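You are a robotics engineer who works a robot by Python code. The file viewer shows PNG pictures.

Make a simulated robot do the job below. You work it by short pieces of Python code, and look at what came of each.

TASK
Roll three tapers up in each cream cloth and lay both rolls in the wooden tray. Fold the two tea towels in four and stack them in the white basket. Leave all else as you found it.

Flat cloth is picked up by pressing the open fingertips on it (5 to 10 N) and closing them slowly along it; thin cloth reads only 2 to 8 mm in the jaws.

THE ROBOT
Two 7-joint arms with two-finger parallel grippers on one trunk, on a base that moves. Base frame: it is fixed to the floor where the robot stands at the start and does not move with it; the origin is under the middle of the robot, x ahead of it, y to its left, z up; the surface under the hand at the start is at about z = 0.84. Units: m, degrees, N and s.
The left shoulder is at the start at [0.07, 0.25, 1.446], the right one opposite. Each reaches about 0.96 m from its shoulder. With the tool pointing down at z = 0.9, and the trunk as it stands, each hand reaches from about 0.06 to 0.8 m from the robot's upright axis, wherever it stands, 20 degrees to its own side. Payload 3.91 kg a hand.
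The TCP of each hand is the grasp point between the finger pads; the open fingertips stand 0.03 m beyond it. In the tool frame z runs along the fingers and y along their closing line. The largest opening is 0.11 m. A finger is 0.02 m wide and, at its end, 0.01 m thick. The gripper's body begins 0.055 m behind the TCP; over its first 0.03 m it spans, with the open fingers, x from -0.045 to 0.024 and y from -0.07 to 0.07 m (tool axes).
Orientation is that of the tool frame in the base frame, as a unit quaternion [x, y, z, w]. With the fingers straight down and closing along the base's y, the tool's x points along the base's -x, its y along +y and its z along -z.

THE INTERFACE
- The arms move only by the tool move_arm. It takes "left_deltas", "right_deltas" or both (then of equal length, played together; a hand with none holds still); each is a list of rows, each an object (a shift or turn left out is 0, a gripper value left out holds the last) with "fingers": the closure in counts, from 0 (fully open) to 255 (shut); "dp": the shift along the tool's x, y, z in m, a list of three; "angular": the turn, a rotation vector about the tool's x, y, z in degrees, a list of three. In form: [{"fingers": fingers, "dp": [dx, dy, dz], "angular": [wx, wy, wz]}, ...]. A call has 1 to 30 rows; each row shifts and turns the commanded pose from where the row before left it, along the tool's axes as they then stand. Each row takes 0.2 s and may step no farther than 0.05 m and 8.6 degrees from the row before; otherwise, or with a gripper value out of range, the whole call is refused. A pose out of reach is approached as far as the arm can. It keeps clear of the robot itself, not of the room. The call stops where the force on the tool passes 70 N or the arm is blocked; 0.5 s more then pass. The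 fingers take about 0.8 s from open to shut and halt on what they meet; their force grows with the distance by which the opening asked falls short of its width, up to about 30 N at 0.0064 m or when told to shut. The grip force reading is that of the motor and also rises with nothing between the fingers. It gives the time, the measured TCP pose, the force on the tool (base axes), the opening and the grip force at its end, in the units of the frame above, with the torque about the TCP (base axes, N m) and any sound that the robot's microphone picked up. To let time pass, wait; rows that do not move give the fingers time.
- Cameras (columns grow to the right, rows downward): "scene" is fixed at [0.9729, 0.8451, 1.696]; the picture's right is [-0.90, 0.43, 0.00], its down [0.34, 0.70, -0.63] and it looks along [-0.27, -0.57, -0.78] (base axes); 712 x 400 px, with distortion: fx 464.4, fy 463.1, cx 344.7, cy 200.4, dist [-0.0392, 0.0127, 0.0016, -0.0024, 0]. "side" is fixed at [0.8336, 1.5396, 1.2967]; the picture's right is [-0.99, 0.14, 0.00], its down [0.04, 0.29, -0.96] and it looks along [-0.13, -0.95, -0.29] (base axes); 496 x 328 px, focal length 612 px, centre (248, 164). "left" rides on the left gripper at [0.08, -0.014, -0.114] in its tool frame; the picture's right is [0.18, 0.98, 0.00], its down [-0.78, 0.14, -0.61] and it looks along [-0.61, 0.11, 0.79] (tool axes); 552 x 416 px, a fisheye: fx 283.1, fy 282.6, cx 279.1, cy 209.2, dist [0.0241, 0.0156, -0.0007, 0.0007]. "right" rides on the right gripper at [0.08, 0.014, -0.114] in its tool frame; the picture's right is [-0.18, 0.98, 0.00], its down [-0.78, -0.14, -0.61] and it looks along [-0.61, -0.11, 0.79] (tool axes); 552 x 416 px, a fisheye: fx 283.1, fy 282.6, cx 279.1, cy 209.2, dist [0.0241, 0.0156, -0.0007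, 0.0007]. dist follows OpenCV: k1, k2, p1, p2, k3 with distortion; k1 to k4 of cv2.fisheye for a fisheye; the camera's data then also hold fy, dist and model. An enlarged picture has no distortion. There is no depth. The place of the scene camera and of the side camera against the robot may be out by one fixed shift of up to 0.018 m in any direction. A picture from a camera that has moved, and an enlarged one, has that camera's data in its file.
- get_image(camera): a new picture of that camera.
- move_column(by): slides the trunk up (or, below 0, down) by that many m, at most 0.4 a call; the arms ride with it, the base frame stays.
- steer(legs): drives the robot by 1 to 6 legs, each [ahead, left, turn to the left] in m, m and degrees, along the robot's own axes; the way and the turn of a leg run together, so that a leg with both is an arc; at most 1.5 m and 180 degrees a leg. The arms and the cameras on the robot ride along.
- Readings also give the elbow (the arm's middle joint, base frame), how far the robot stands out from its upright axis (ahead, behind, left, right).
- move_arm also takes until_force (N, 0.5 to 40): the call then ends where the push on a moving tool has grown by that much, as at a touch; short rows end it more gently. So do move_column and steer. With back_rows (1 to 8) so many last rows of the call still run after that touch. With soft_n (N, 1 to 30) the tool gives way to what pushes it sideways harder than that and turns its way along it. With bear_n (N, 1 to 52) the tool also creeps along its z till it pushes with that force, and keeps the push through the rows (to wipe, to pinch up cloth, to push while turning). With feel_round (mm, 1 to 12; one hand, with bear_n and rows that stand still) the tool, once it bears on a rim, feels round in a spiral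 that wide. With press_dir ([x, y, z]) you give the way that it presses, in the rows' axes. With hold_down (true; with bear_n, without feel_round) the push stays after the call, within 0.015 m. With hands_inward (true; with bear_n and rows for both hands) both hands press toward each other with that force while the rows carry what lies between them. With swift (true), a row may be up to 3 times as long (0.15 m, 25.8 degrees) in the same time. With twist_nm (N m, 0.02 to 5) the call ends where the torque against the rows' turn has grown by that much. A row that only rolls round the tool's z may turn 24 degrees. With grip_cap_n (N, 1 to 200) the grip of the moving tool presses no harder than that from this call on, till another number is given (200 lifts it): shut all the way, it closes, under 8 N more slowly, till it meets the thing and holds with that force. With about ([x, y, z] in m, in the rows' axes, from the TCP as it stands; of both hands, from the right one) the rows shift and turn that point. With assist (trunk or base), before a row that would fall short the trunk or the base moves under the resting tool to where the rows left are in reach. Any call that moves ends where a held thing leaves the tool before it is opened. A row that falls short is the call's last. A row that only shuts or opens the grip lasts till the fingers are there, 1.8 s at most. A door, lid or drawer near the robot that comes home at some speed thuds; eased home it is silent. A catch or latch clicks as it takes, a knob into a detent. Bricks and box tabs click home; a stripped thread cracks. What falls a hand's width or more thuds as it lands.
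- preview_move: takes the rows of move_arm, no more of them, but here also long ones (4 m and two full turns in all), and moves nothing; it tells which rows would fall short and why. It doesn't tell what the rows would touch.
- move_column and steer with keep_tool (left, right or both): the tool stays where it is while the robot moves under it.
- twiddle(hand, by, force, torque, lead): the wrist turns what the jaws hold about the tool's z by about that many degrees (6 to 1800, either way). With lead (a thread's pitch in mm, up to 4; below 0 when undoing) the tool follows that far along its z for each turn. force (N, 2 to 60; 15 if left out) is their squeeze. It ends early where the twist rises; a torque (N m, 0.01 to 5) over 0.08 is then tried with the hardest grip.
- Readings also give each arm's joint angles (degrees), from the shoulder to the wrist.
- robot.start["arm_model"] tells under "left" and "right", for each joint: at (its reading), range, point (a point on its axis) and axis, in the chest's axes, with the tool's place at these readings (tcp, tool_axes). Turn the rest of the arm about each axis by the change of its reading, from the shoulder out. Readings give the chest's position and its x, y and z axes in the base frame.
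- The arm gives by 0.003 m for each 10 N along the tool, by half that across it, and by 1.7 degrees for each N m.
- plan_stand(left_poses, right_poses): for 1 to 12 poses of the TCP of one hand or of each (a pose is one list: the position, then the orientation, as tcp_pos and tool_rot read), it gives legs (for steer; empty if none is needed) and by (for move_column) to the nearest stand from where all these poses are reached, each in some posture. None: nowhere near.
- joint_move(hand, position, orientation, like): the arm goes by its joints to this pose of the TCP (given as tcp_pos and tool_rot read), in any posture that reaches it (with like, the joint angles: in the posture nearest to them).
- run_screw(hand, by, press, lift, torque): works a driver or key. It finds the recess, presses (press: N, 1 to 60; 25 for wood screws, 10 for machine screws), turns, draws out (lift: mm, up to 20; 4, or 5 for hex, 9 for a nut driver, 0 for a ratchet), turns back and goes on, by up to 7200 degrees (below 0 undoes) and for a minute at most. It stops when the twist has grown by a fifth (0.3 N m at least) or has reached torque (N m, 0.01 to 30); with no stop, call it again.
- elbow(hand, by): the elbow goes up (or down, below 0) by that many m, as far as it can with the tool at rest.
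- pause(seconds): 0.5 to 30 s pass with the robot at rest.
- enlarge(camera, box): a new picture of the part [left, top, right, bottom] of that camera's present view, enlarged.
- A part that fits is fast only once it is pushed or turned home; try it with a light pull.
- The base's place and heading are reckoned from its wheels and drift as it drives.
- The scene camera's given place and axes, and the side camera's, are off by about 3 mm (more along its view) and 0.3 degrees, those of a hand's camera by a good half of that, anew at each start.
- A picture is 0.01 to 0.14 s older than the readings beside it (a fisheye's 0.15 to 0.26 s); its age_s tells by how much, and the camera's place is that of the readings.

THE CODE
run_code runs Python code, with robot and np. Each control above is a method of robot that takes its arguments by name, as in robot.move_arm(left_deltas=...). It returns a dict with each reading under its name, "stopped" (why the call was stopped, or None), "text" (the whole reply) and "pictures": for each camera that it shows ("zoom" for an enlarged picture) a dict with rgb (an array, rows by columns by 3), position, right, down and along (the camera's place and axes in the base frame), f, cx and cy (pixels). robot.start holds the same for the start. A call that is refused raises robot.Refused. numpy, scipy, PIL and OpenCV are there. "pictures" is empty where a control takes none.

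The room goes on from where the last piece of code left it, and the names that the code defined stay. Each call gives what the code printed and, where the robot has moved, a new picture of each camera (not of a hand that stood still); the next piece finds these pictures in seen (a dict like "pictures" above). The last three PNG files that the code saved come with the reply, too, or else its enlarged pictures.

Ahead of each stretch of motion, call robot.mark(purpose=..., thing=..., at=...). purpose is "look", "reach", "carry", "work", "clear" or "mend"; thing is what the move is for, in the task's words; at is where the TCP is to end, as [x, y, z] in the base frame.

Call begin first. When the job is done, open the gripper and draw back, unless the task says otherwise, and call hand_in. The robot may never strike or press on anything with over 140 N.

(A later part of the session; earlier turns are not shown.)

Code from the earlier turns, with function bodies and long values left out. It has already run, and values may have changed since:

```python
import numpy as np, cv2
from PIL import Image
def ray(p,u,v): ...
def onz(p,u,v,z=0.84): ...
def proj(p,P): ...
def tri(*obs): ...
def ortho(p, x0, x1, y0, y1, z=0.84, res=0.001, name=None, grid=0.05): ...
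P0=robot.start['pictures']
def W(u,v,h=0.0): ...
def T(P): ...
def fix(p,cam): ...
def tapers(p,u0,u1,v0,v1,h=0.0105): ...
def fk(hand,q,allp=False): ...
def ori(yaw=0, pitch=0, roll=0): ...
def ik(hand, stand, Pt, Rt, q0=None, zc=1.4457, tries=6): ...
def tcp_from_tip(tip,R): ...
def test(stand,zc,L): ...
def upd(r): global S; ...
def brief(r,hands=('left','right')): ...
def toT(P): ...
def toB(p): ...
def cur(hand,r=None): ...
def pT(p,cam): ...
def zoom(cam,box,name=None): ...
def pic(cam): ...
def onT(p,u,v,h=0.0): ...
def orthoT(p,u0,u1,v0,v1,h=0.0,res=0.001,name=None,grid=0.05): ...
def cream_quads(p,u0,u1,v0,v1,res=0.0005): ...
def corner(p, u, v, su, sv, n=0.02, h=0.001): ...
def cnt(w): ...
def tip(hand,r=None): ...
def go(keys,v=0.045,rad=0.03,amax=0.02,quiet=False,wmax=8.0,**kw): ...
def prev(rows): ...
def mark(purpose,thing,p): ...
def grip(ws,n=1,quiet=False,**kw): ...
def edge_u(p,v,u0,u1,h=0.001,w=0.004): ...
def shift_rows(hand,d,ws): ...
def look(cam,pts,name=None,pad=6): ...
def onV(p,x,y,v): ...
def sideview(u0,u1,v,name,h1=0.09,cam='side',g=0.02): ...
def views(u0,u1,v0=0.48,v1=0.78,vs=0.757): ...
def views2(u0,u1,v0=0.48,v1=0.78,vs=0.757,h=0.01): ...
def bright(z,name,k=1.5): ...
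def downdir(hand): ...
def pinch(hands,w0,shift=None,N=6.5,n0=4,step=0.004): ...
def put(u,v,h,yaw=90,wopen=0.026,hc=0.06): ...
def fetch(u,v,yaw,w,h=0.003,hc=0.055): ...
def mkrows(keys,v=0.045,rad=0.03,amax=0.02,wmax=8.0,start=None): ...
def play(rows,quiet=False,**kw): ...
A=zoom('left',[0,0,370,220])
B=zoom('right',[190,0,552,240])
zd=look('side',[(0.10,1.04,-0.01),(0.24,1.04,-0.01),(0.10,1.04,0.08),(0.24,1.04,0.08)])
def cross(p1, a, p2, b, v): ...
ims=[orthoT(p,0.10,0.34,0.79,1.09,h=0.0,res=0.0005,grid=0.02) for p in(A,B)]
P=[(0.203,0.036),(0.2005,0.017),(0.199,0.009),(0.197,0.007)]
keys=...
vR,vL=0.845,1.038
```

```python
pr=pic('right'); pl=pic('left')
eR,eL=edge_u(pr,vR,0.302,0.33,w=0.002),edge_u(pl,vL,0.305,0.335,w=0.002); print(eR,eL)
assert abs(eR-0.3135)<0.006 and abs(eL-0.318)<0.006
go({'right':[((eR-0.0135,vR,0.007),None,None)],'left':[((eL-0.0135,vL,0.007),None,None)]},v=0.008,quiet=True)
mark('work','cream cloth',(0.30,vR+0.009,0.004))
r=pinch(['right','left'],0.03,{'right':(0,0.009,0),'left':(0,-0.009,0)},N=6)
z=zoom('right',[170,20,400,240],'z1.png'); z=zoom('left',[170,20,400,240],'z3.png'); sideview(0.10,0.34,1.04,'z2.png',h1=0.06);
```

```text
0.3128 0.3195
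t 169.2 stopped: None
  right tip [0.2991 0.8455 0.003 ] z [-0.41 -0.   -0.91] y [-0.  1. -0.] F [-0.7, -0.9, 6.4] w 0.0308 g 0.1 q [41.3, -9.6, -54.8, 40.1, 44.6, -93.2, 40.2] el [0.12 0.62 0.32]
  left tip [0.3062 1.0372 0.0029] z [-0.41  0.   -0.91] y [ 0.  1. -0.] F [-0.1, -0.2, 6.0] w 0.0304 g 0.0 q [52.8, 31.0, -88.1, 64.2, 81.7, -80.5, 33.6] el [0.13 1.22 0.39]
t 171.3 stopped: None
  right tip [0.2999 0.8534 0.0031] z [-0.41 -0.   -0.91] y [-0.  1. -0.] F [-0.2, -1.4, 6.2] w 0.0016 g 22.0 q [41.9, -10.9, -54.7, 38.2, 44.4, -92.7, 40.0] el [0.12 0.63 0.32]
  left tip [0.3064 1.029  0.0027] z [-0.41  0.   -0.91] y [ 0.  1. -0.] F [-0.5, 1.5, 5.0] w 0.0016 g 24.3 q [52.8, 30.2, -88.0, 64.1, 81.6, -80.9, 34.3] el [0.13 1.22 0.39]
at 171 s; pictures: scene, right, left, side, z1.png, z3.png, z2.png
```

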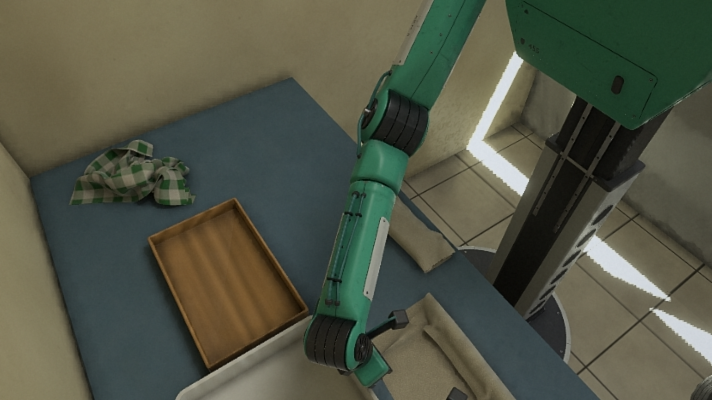

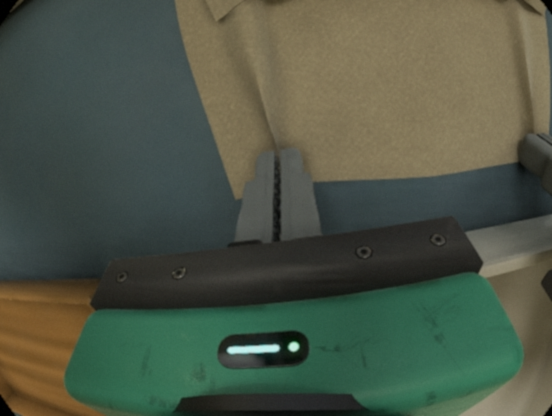

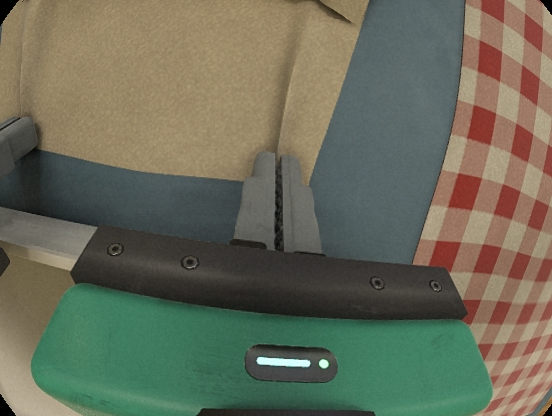

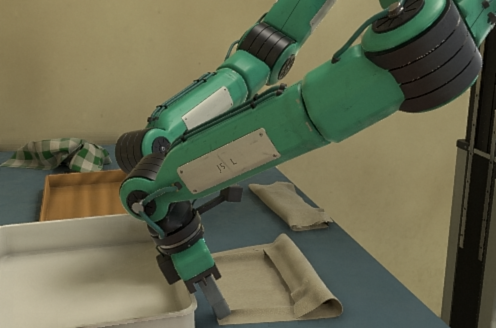

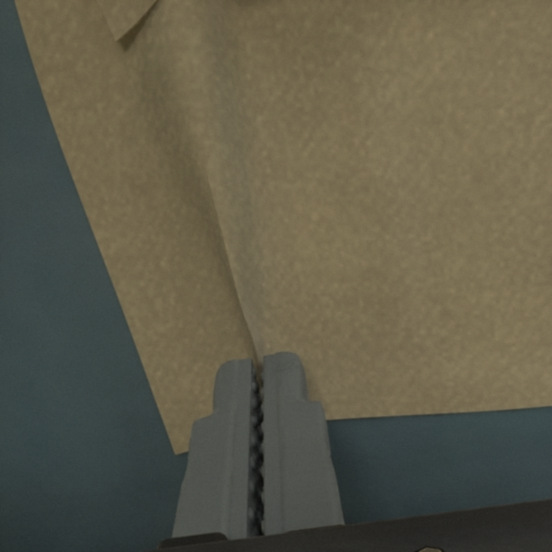

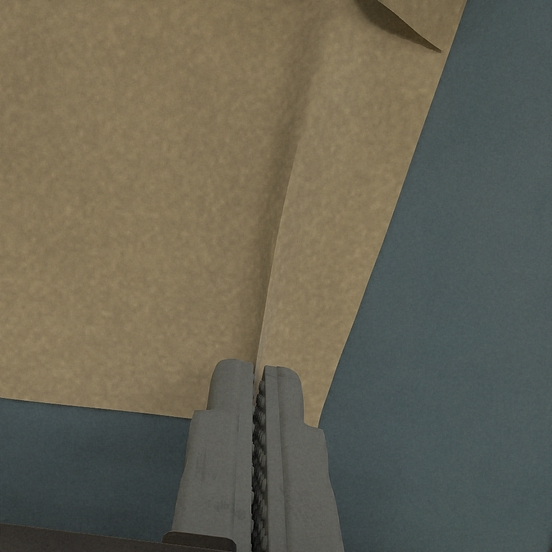

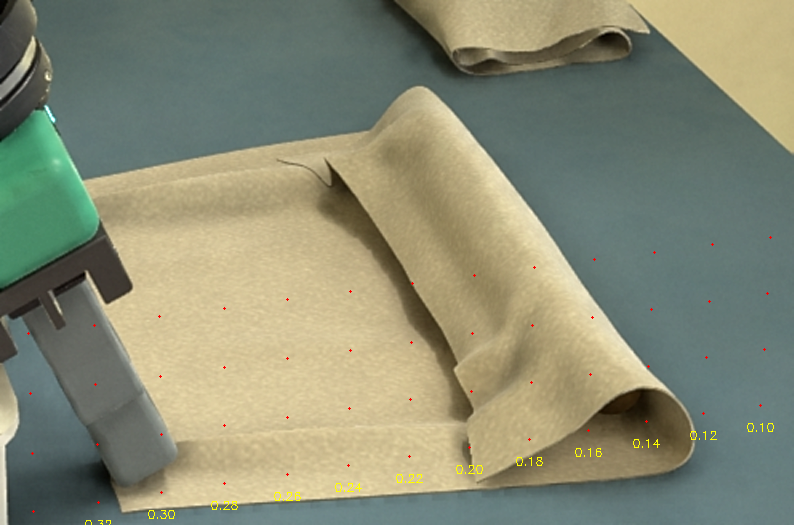

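```python
mark('work','cream cloth',(0.093,0.853,0.016))
arc=[((0.289,0.045),19),((0.257,0.088),10),((0.179,0.120),-10),((0.110,0.089),-27),((0.090,0.045),-40),((0.091,0.020),-44)]
keys={'right':[((u,0.8532,h),ori(0,p),None) for i,((u,h),p) in enumerate(arc)],
      'left':[((u+0.005-0.0004*i,1.0292,h-0.0005),ori(0,p),None) for i,((u,h),p) in enumerate(arc)]}
rows=mkrows(keys,v=[0.022,0.022,0.022,0.022,0.016,0.01],rad=0.03,wmax=7); q=prev(rows)
if 'every row' in q['text']:
    r=play(rows)
    sideview(0.06,0.22,1.05,'z2.png',h1=0.07); z=look('scene',[(0.05,0.8,0),(0.22,0.8,0),(0.05,1.08,0),(0.2,1.02,0)]); bright(z,'z3.png')
```

```text
20 rows: every row is in reach
t 175.8 stopped: None
  right tip [0.0899 0.854  0.0184] z [ 0.69 -0.   -0.72] y [ 0.  1. -0.] F [0.5, -0.1, 0.5] w 0.0016 g 22.0 q [16.8, 9.7, -95.9, 97.2, -28.0, -90.5, 96.5] el [-0.04  0.49  0.22]
  left tip [0.0927 1.0296 0.0173] z [ 0.7   0.   -0.72] y [-0.  1.  0.] F [0.1, -0.5, 0.2] w 0.0016 g 24.0 q [19.8, 54.0, -99.8, 117.1, -34.3, -70.2, 109.9] el [-0.07  1.35  0.37]
at 176 s; pictures: scene, right, left, side, z2.png, z3.png
```

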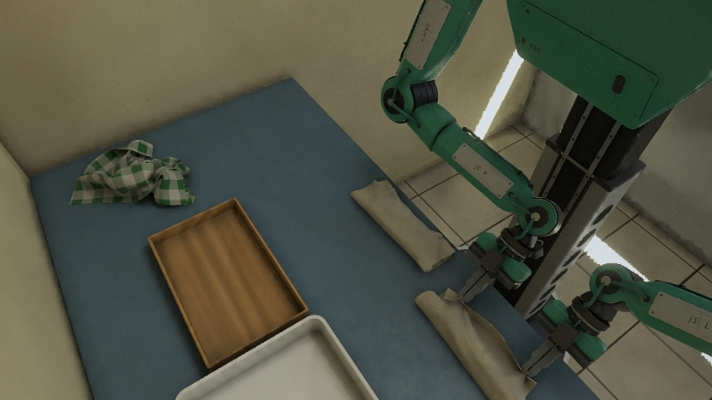

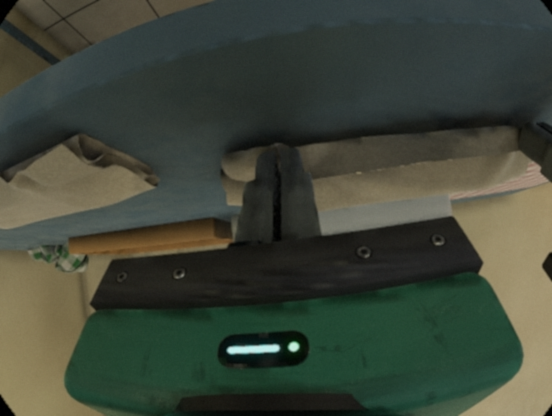

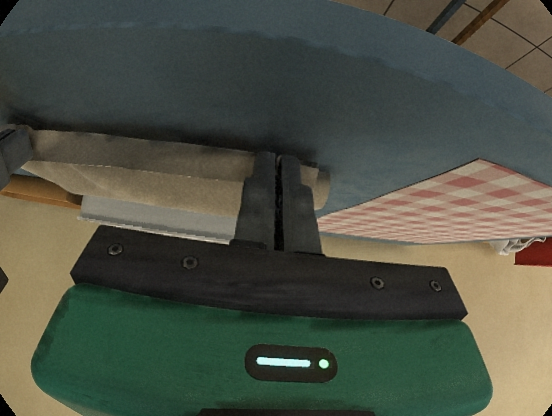

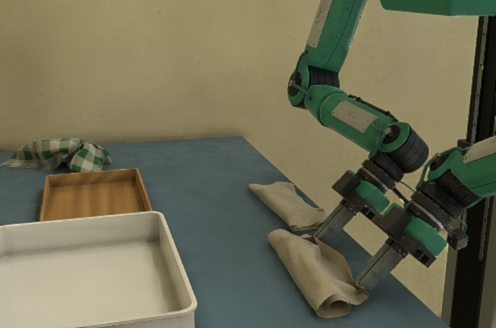

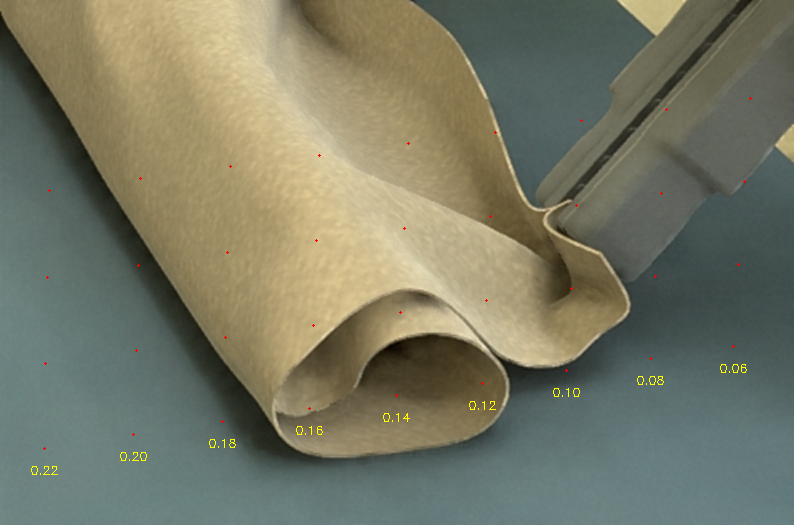

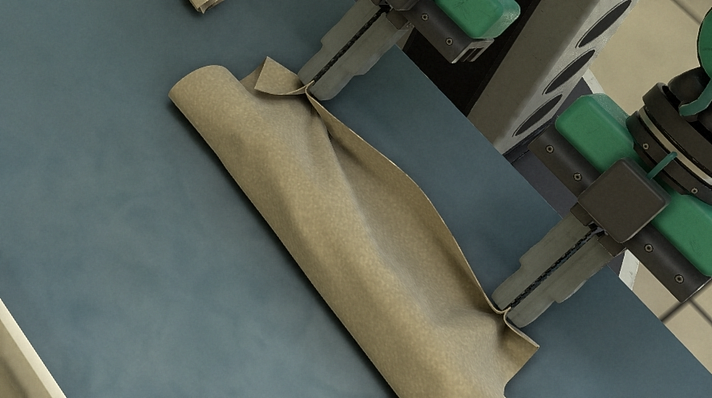

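```python
mark('clear','cream cloth',(0.06,0.853,0.06))
r=play({h:[{'fingers':cnt(w)} for w in (0.016,0.03)] for h in('right','left')},quiet=True)
r=go({'right':[((0.060,0.853,0.022),None,None),((0.05,0.85,0.075),ori(0,-25),None)],'left':[((0.063,1.03,0.022),None,None),((0.05,1.04,0.075),ori(0,-25),None)]},v=0.018,rad=0.015)
sideview(0.06,0.22,1.07,'z2.png',h1=0.07); z=look('scene',[(0.05,0.8,0),(0.22,0.8,0),(0.05,1.08,0),(0.2,1.02,0)]); bright(z,'z3.png')
A=zoom('left',[0,10,370,260]); B=zoom('right',[140,10,552,260])
ims=[orthoT(p,0.06,0.21,0.79,1.09,h=0.012,res=0.0004,grid=0.02) for p in(A,B,z)]
Image.fromarray(np.clip(np.vstack(ims)*1.5,0,255).astype(np.uint8)).save('o1.png')
```

```text
t 179.0 stopped: None
  right tip [0.0505 0.8503 0.0738] z [ 0.42 -0.   -0.91] y [-0.  1. -0.] F [0.0, -0.1, 0.3] w 0.0308 g 0.0 q [15.7, 10.2, -88.0, 111.2, -9.2, -100.5, 86.1] el [-0.04  0.48  0.22]
  left tip [0.05   1.0404 0.0755] z [ 0.43  0.   -0.9 ] y [0. 1. 0.] F [0.1, 0.0, -0.4] w 0.0308 g 0.0 q [26.9, 62.4, -100.4, 133.0, -8.0, -71.1, 97.4] el [-0.06  1.38  0.42]
at 179 s; pictures: scene, right, left, side, z2.png, z3.png, o1.png
```

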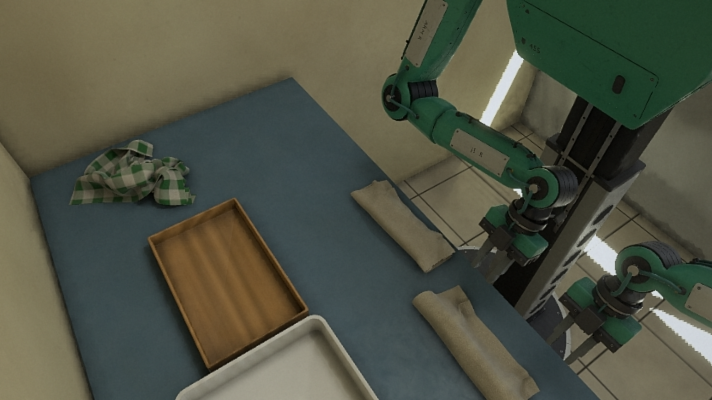

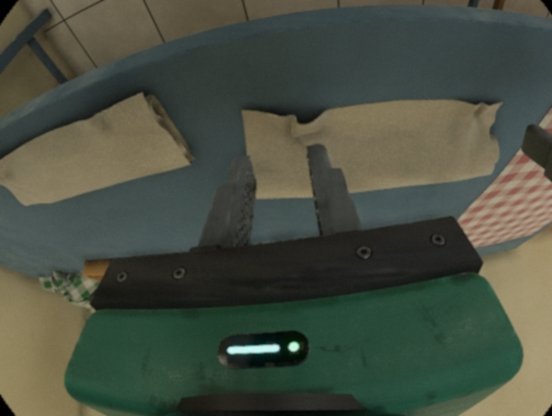

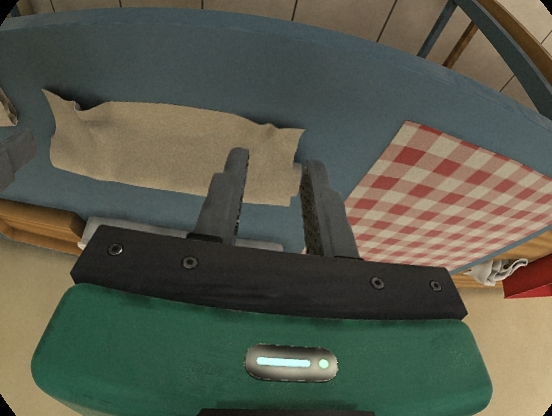

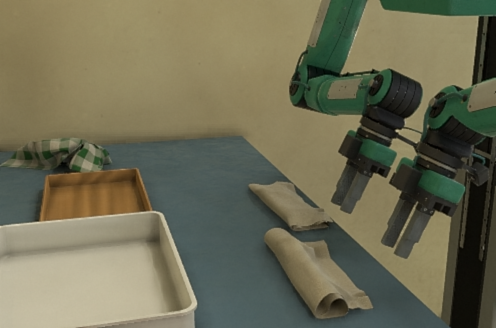

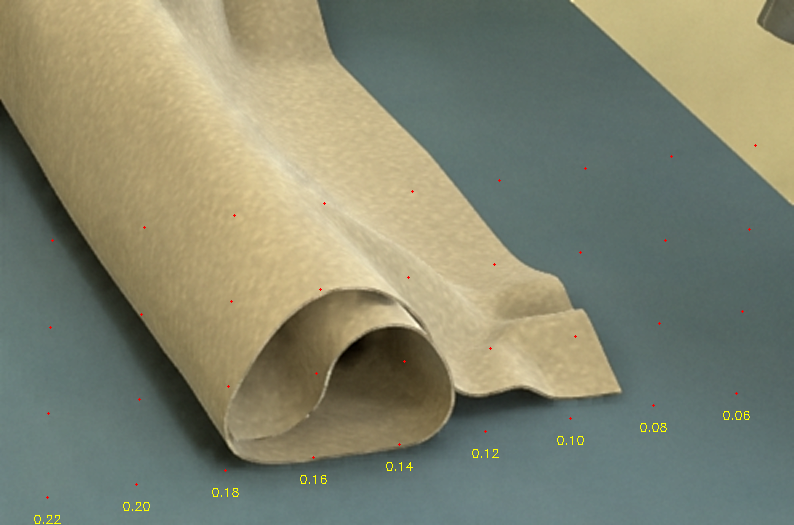

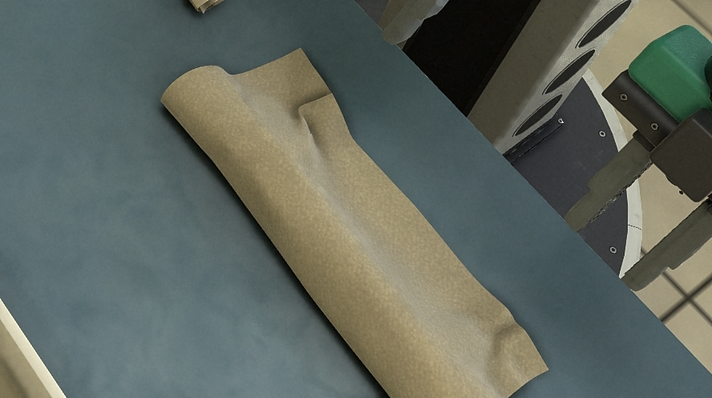

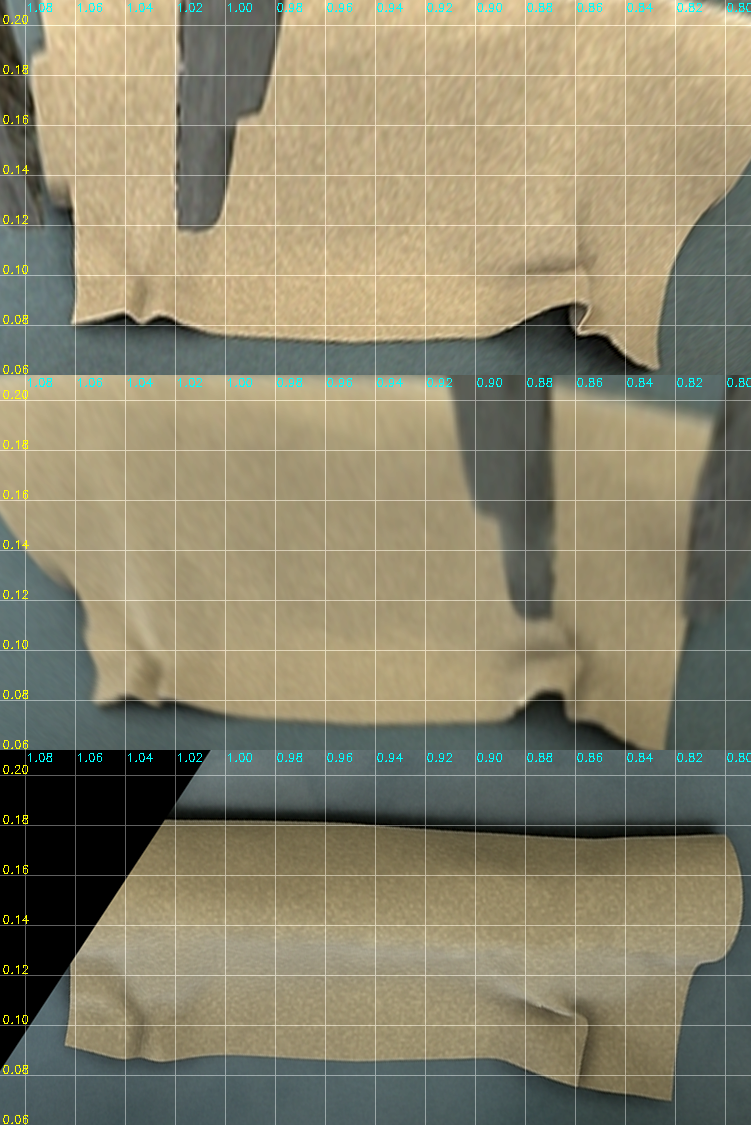

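```python
mark('reach','roll',(0.156,0.945,0.005))
rows=mkrows({'right':[((0.156,0.945,0.075),ori(90),0.066),((0.156,0.945,0.05),None,None)]},v=[0.04,0.02],rad=0.015)
q=prev(rows)
if 'every row' in q['text']:
    play(rows)
    B=zoom('right',[130,0,420,260],'z1.png')
    sideview(0.06,0.22,0.945,'z2.png',h1=0.07)
    orthoT(B,0.06,0.22,0.80,1.0,h=0.015,res=0.0003,grid=0.01,name='o1.png');
```

```text
14 rows: every row is in reach
t 182.7 stopped: None
  right tip [0.1562 0.9451 0.0508] z [ 0. -0. -1.] y [-1. -0. -0.] F [0.0, 0.0, 0.2] w 0.0656 g 0.1 q [44.4, -3.4, -92.3, 81.7, 44.4, -85.0, -1.9] el [0.13 0.58 0.32]
at 183 s; pictures: scene, right, side, z1.png, z2.png, o1.png
```

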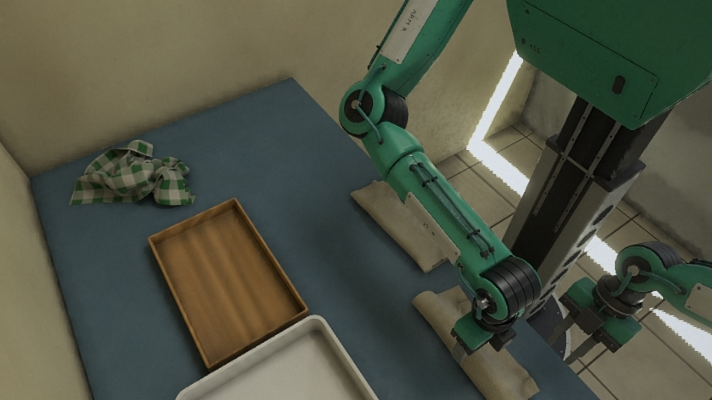

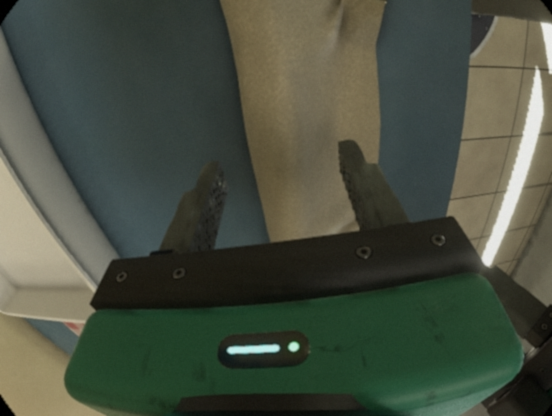

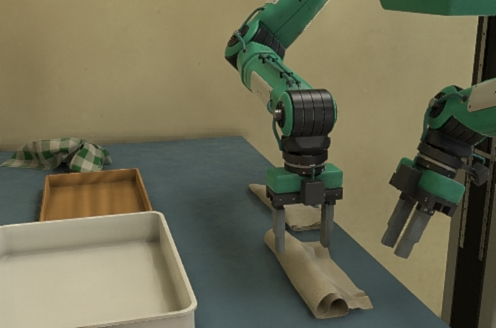

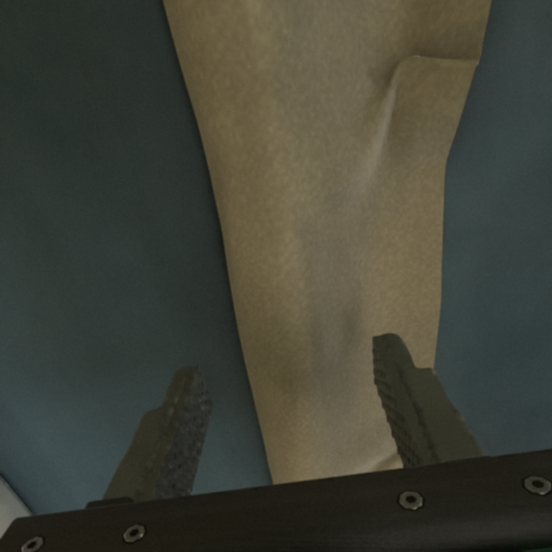

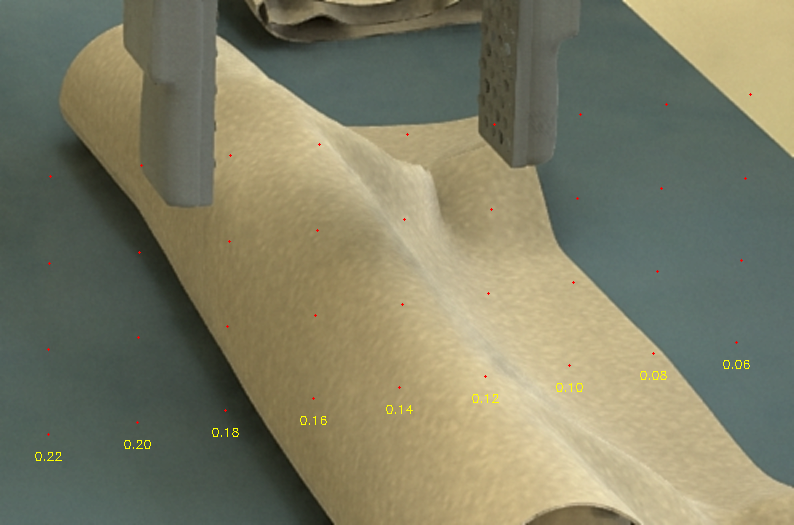

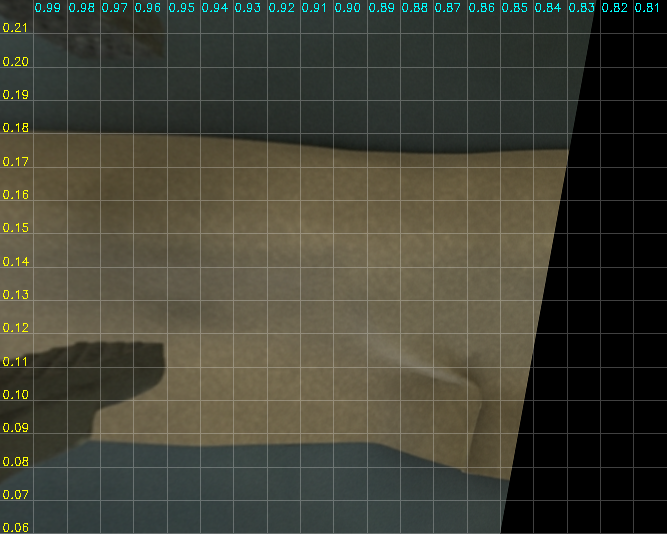

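```python
go({'right':[((0.1525,0.944,0.04),ori(88.5),None),((0.1525,0.944,0.0045),None,None)]},v=[0.01,0.012],rad=0.004)
r=play({'right':[{'fingers':cnt(w)} for w in (0.058,0.05,0.043,0.034,0.03,0.03)]},grip_cap_n=12)
B=zoom('right',[130,0,420,260],'z1.png')
sideview(0.06,0.22,1.0,'z2.png',h1=0.07);
```

```text
t 184.1 stopped: None
  right tip [0.1529 0.9443 0.0045] z [ 0.   -0.01 -1.  ] y [-1.    0.03 -0.  ] F [0.2, -0.1, 0.2] w 0.0656 g 0.1 q [41.9, -4.4, -94.4, 75.4, 42.8, -79.8, -2.2] el [0.11 0.58 0.31]
t 186.5 stopped: None
  right tip [0.1526 0.9442 0.005 ] z [-0.   -0.01 -1.  ] y [-1.    0.03  0.  ] F [0.6, -0.3, 0.0] w 0.042 g 11.3 q [41.9, -4.4, -94.3, 75.5, 42.9, -79.9, -2.2] el [0.11 0.58 0.31]
at 187 s; pictures: scene, right, side, z1.png, z2.png
```

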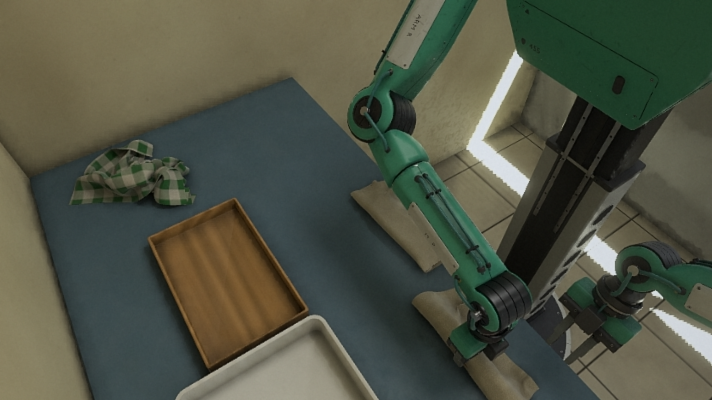

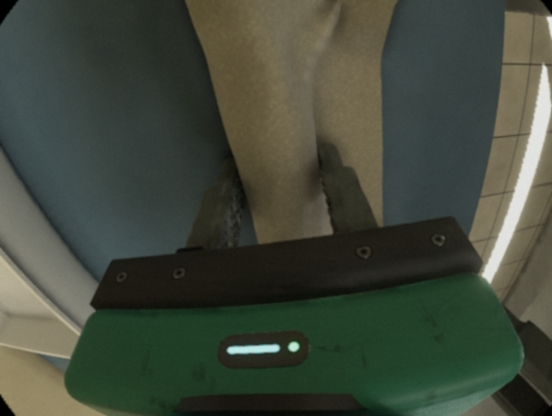

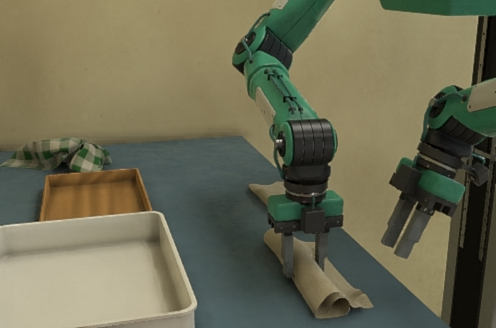

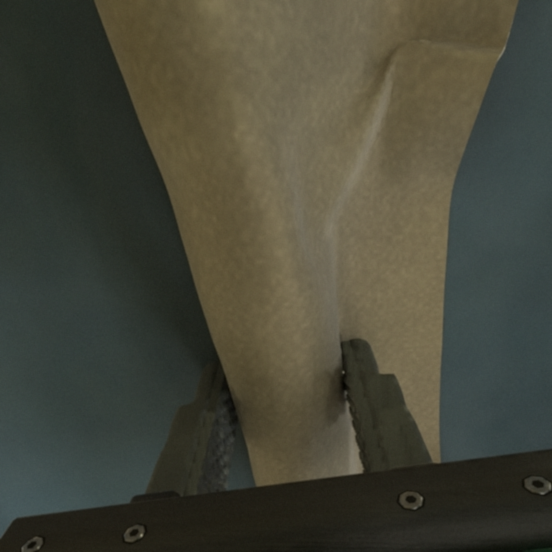

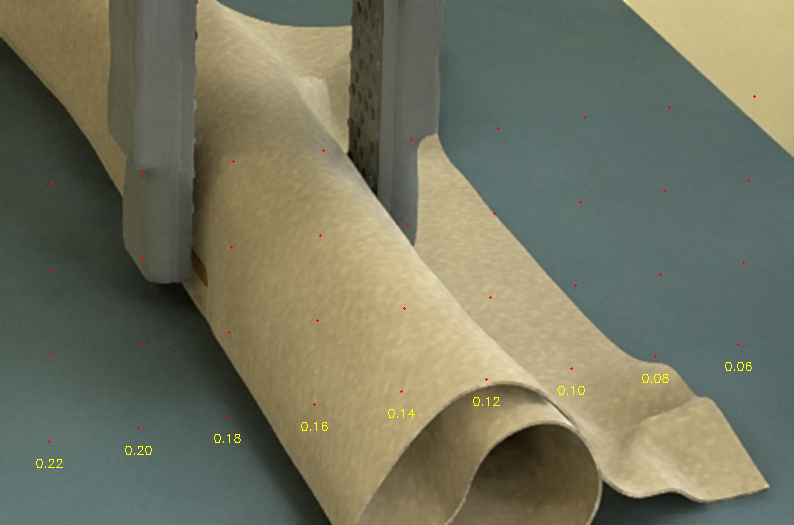

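```python
mark('carry','roll',(0.42,0.545,0.012))
rows=mkrows({'right':[((0.1526,0.944,0.11),None,None),((0.26,0.66,0.12),ori(90,-8),None),((0.475,0.545,0.10),ori(90,-25),None),((0.475,0.545,0.075),None,None)]},v=[0.025,0.04,0.04,0.02],rad=0.05,amax=0.012)
q=prev(rows)
if 'every row' in q['text']:
    play(rows)
    sideview(0.38,0.56,0.68,'z2.png',h1=0.13)
    z=look('scene',[(0.35,0.36,0),(0.58,0.36,0),(0.35,0.72,0),(0.58,0.72,0),(0.47,0.4,0.14)]); bright(z,'z3.png')
```

```text
21 rows: every row is in reach
t 187.8 stopped: stopped in row 5 (right hand): the held thing left the tool; the commanded pose is now the measured one
  right tip [0.1538 0.9401 0.0829] z [-0. -0. -1.] y [-1.    0.03  0.  ] F [0.1, -0.1, 0.1] w 0.0308 g 0.1 q [45.8, -2.3, -90.6, 86.7, 45.7, -88.9, 1.2] el [0.13 0.57 0.33]
at 188 s; pictures: scene, right, side, z2.png, z3.png
```

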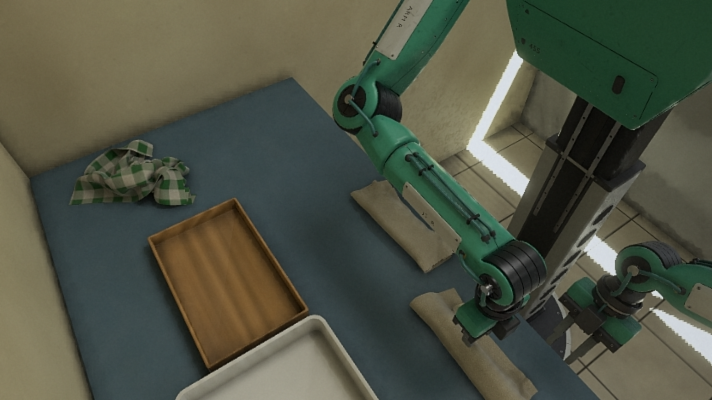

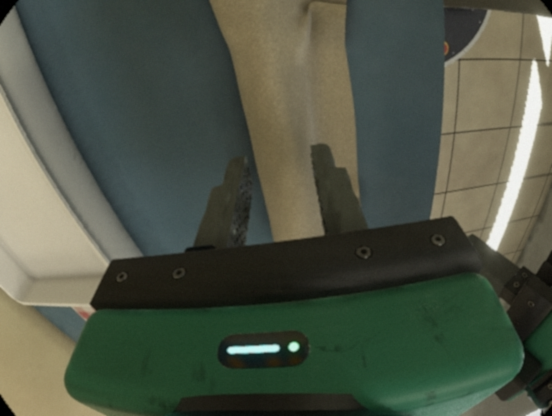

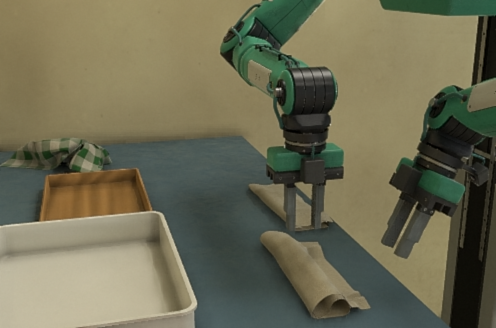

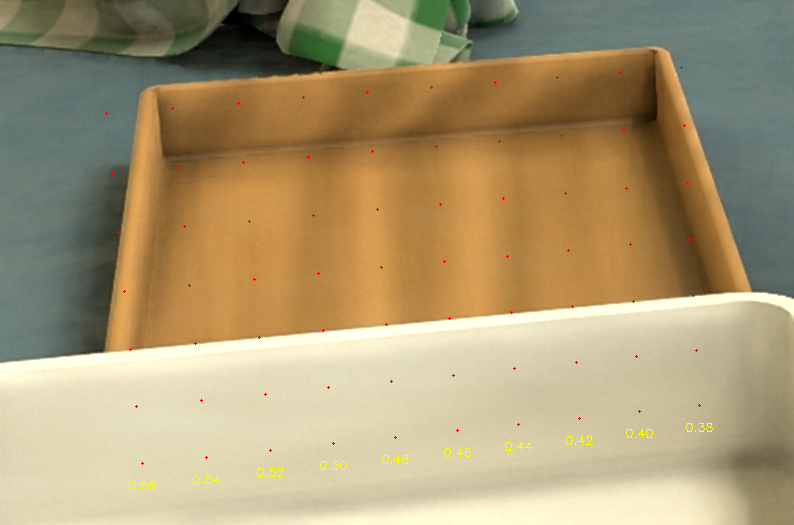

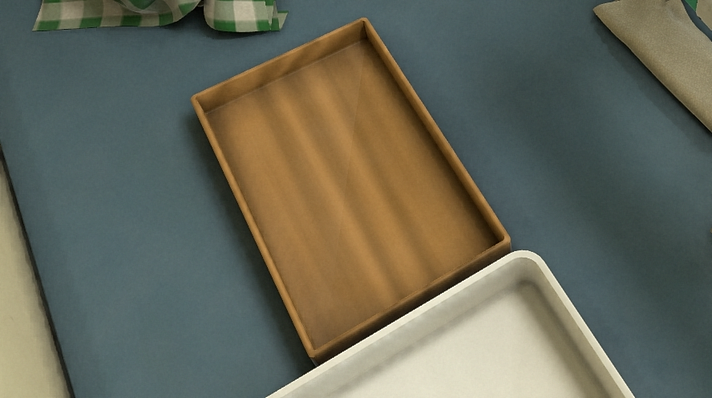

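```python
B=zoom('right',[130,0,420,260])
a=orthoT(B,0.06,0.22,0.83,1.03,h=0.03,res=0.0003,grid=0.01)
z=look('scene',[(0.05,0.8,0),(0.22,0.8,0),(0.05,1.08,0),(0.2,1.02,0)]); bright(z,'z3.png')
b=orthoT(z,0.06,0.22,0.83,1.03,h=0.03,res=0.0003,grid=0.01)
Image.fromarray(np.clip(np.hstack([a,b])*1.6,0,255).astype(np.uint8)).save('o1.png')
sideview(0.06,0.22,1.07,'z2.png',h1=0.07);
```

```text
at 188 s; pictures: z3.png, o1.png, z2.png
```

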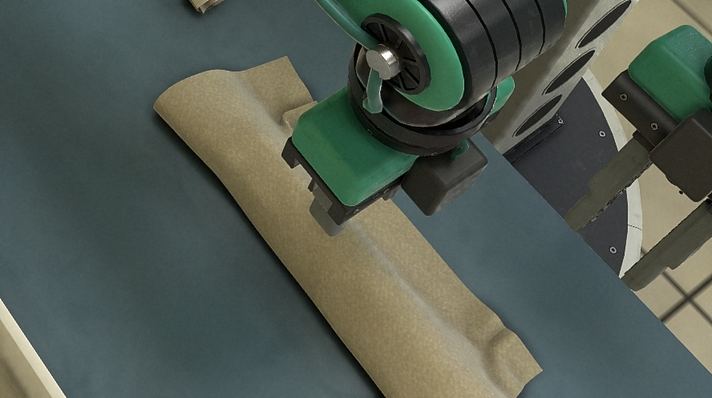

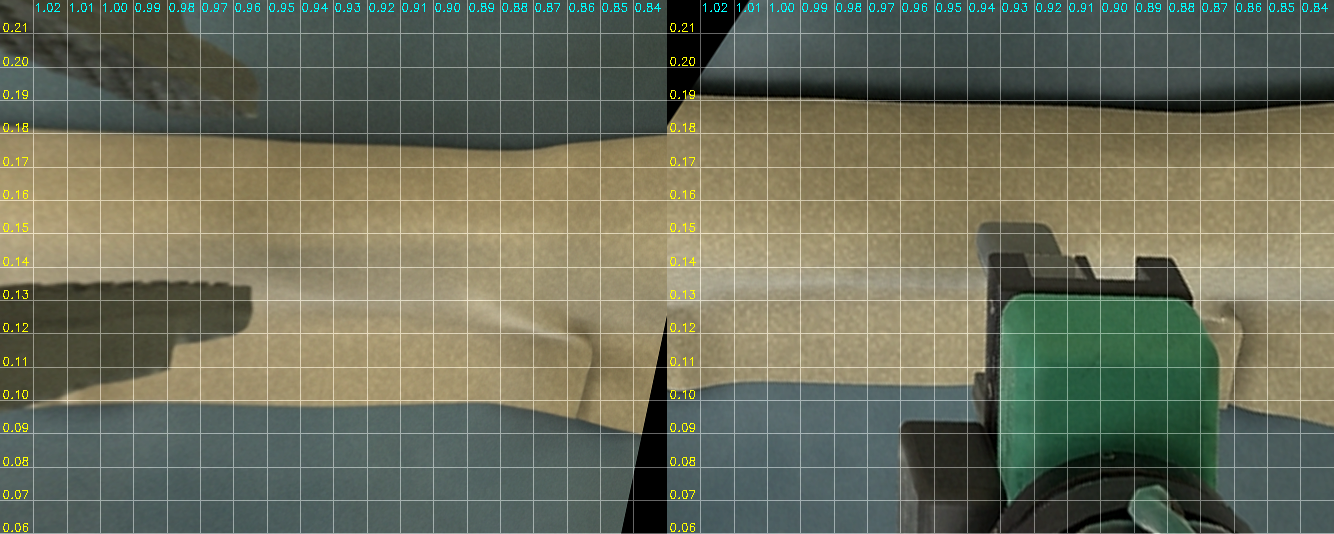

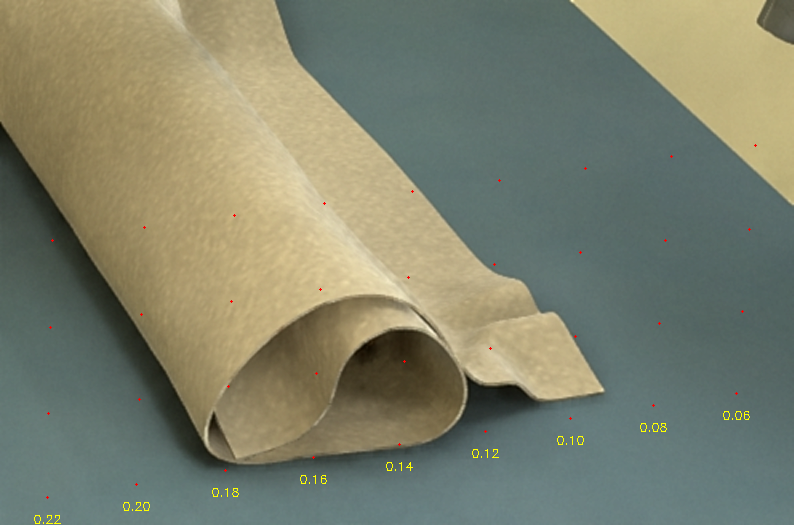

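```python
mark('mend','roll',(0.1525,0.944,0.022))
go({'right':[((0.1525,0.944,0.045),ori(88.5),0.034),((0.1525,0.944,0.032),None,None)]},v=[0.02,0.01],rad=0,quiet=True)
r=go({'right':[((0.1525,0.944,0.018),None,None)]},v=0.004,until_force=4)
sideview(0.08,0.22,0.955,'z2.png',h1=0.06); B=zoom('right',[150,40,400,260],'z1.png')
```

```text
t 190.5 stopped: stopped in row 4 (right hand): the force on the tool changed by as much as was asked; the commanded pose now lies on the row's line, as far along as the tool got
  right tip [0.1528 0.9436 0.0211] z [ 0.  0. -1.] y [-1.    0.03  0.  ] F [-0.2, 0.1, 0.8] w 0.034 g 0.4 q [42.1, -3.6, -92.9, 78.3, 42.6, -81.9, -1.8] el [0.11 0.58 0.31]
at 191 s; pictures: scene, right, side, z2.png, z1.png
```

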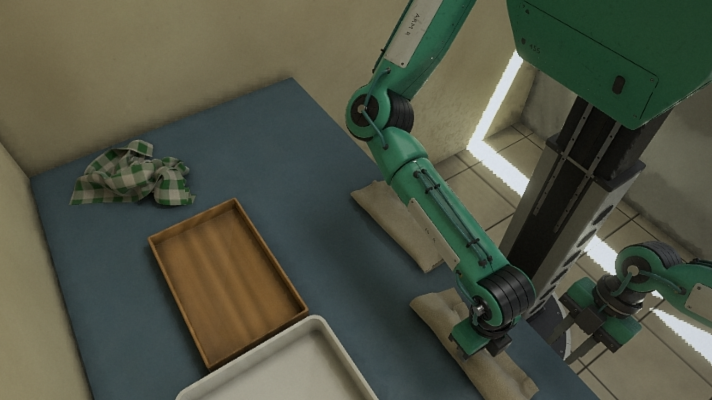

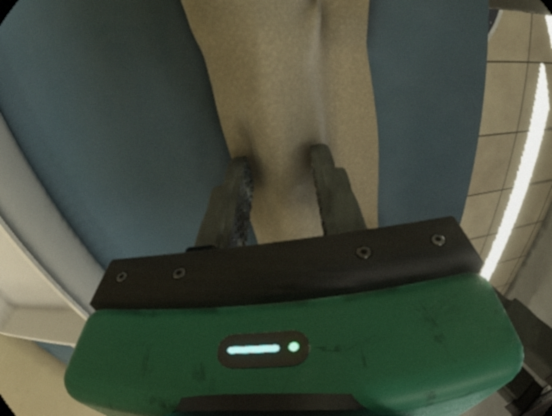

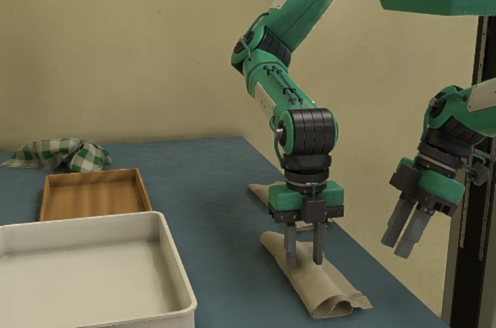

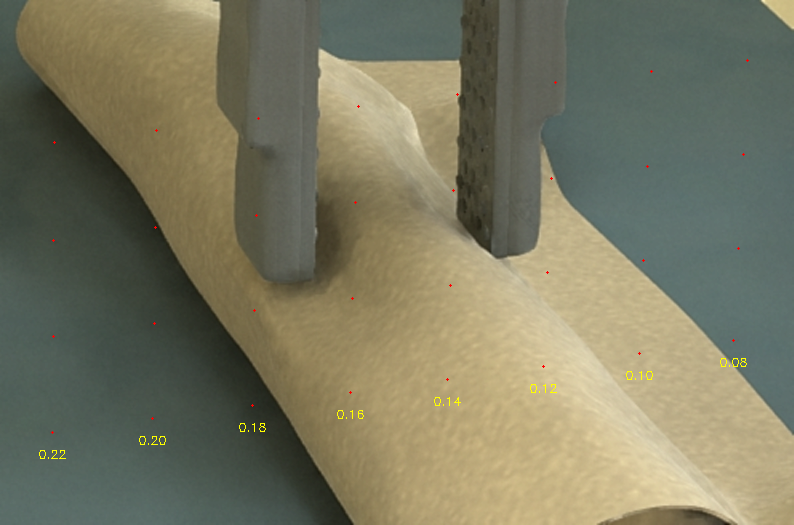

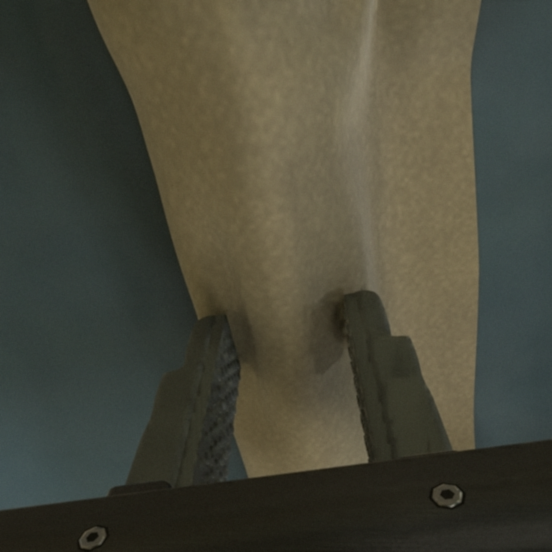

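```python
r=play({'right':[{'fingers':cnt(w)} for w in (0.029,0.024,0.018,0.0,0.0)]},grip_cap_n=200)
mark('carry','roll',(0.42,0.545,0.03))
r=go({'right':[((0.1528,0.9436,0.062),None,None)]},v=0.008)
sideview(0.08,0.22,1.07,'z2.png',h1=0.09); B=zoom('right',[150,0,400,260],'z1.png')
```

```text
t 192.6 stopped: None
  right tip [0.1526 0.9438 0.0212] z [-0. -0. -1.] y [-1.    0.03  0.  ] F [0.8, 0.6, 2.8] w 0.0222 g 29.7 q [42.1, -3.7, -92.9, 78.1, 42.6, -82.0, -2.0] el [0.11 0.58 0.31]
t 194.3 stopped: None
  right tip [0.1524 0.9445 0.0615] z [-0. -0. -1.] y [-1.    0.03  0.  ] F [0.3, -0.1, -1.7] w 0.022 g 29.5 q [44.0, -3.0, -91.0, 83.7, 44.0, -86.9, -0.1] el [0.13 0.57 0.32]
at 195 s; pictures: scene, right, side, z2.png, z1.png
```

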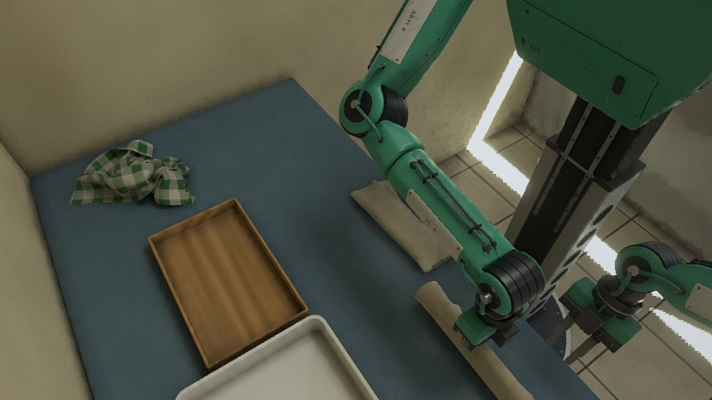

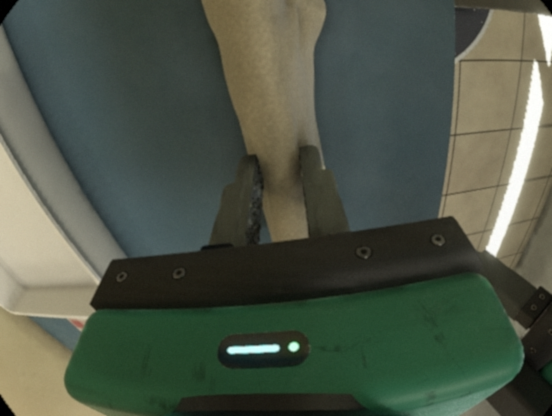

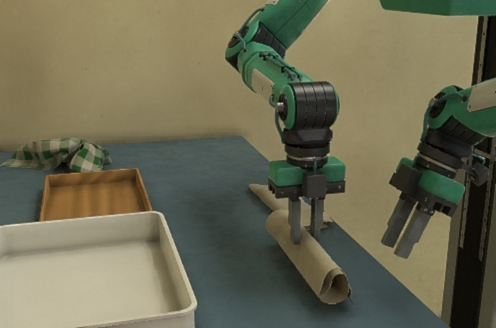

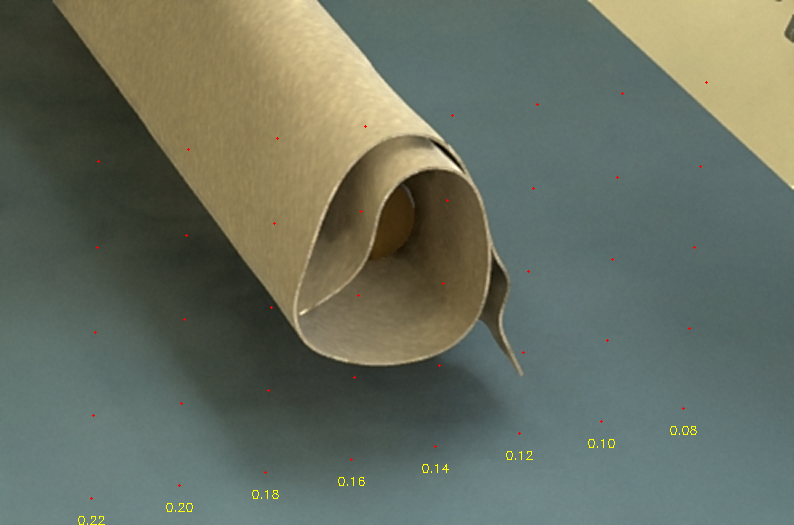

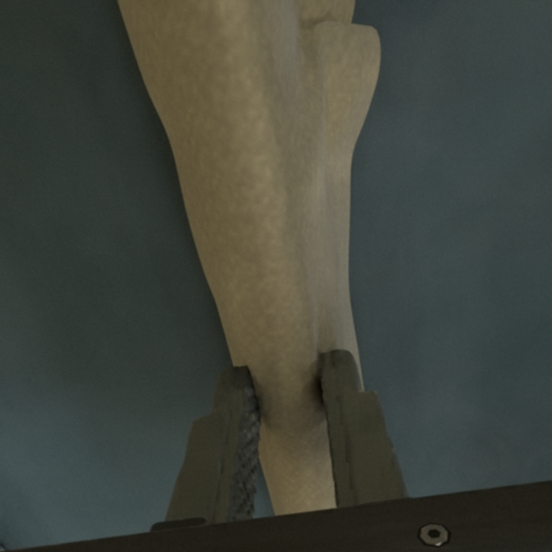

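```python
A=zoom('left',[0,40,370,260]); bright(A,'z1.png',1.3)
# view on the plane u=0.128
vs=np.arange(1.10,0.78,-0.0003); hs=np.arange(0.10,-0.01,-0.0003); H,V=np.meshgrid(hs,vs,indexing='ij')
uv=proj(A,np.stack([np.full(H.size,0.128),V.ravel(),H.ravel()],1)).reshape(H.shape+(2,)).astype(np.float32)
im=cv2.remap(A['rgb'],uv[...,0],uv[...,1],cv2.INTER_CUBIC); im=np.clip(im*1.3,0,255).astype(np.uint8)
for h in np.arange(0,0.1,0.02):
    y=int((0.10-h)/0.0003); cv2.line(im,(0,y),(im.shape[1],y),(255,255,255),1); cv2.putText(im,'%.2f'%h,(2,y-2),0,0.4,(255,255,0),1)
Image.fromarray(im).save('o1.png')
zd=look('side',[(0.08,1.07,-0.01),(0.22,1.07,-0.01),(0.08,1.07,0.09),(0.22,1.07,0.09)])
print(onV(zd,380/1.6,218/1.6,1.033), A['position'])
sideview(0.08,0.22,0.86,'z2.png',h1=0.09);
```

```text
[0.13911496 1.033      0.0368167 ] [-0.08301567  1.02595907  0.1711    ]
at 195 s; pictures: z1.png, o1.png, z2.png
```

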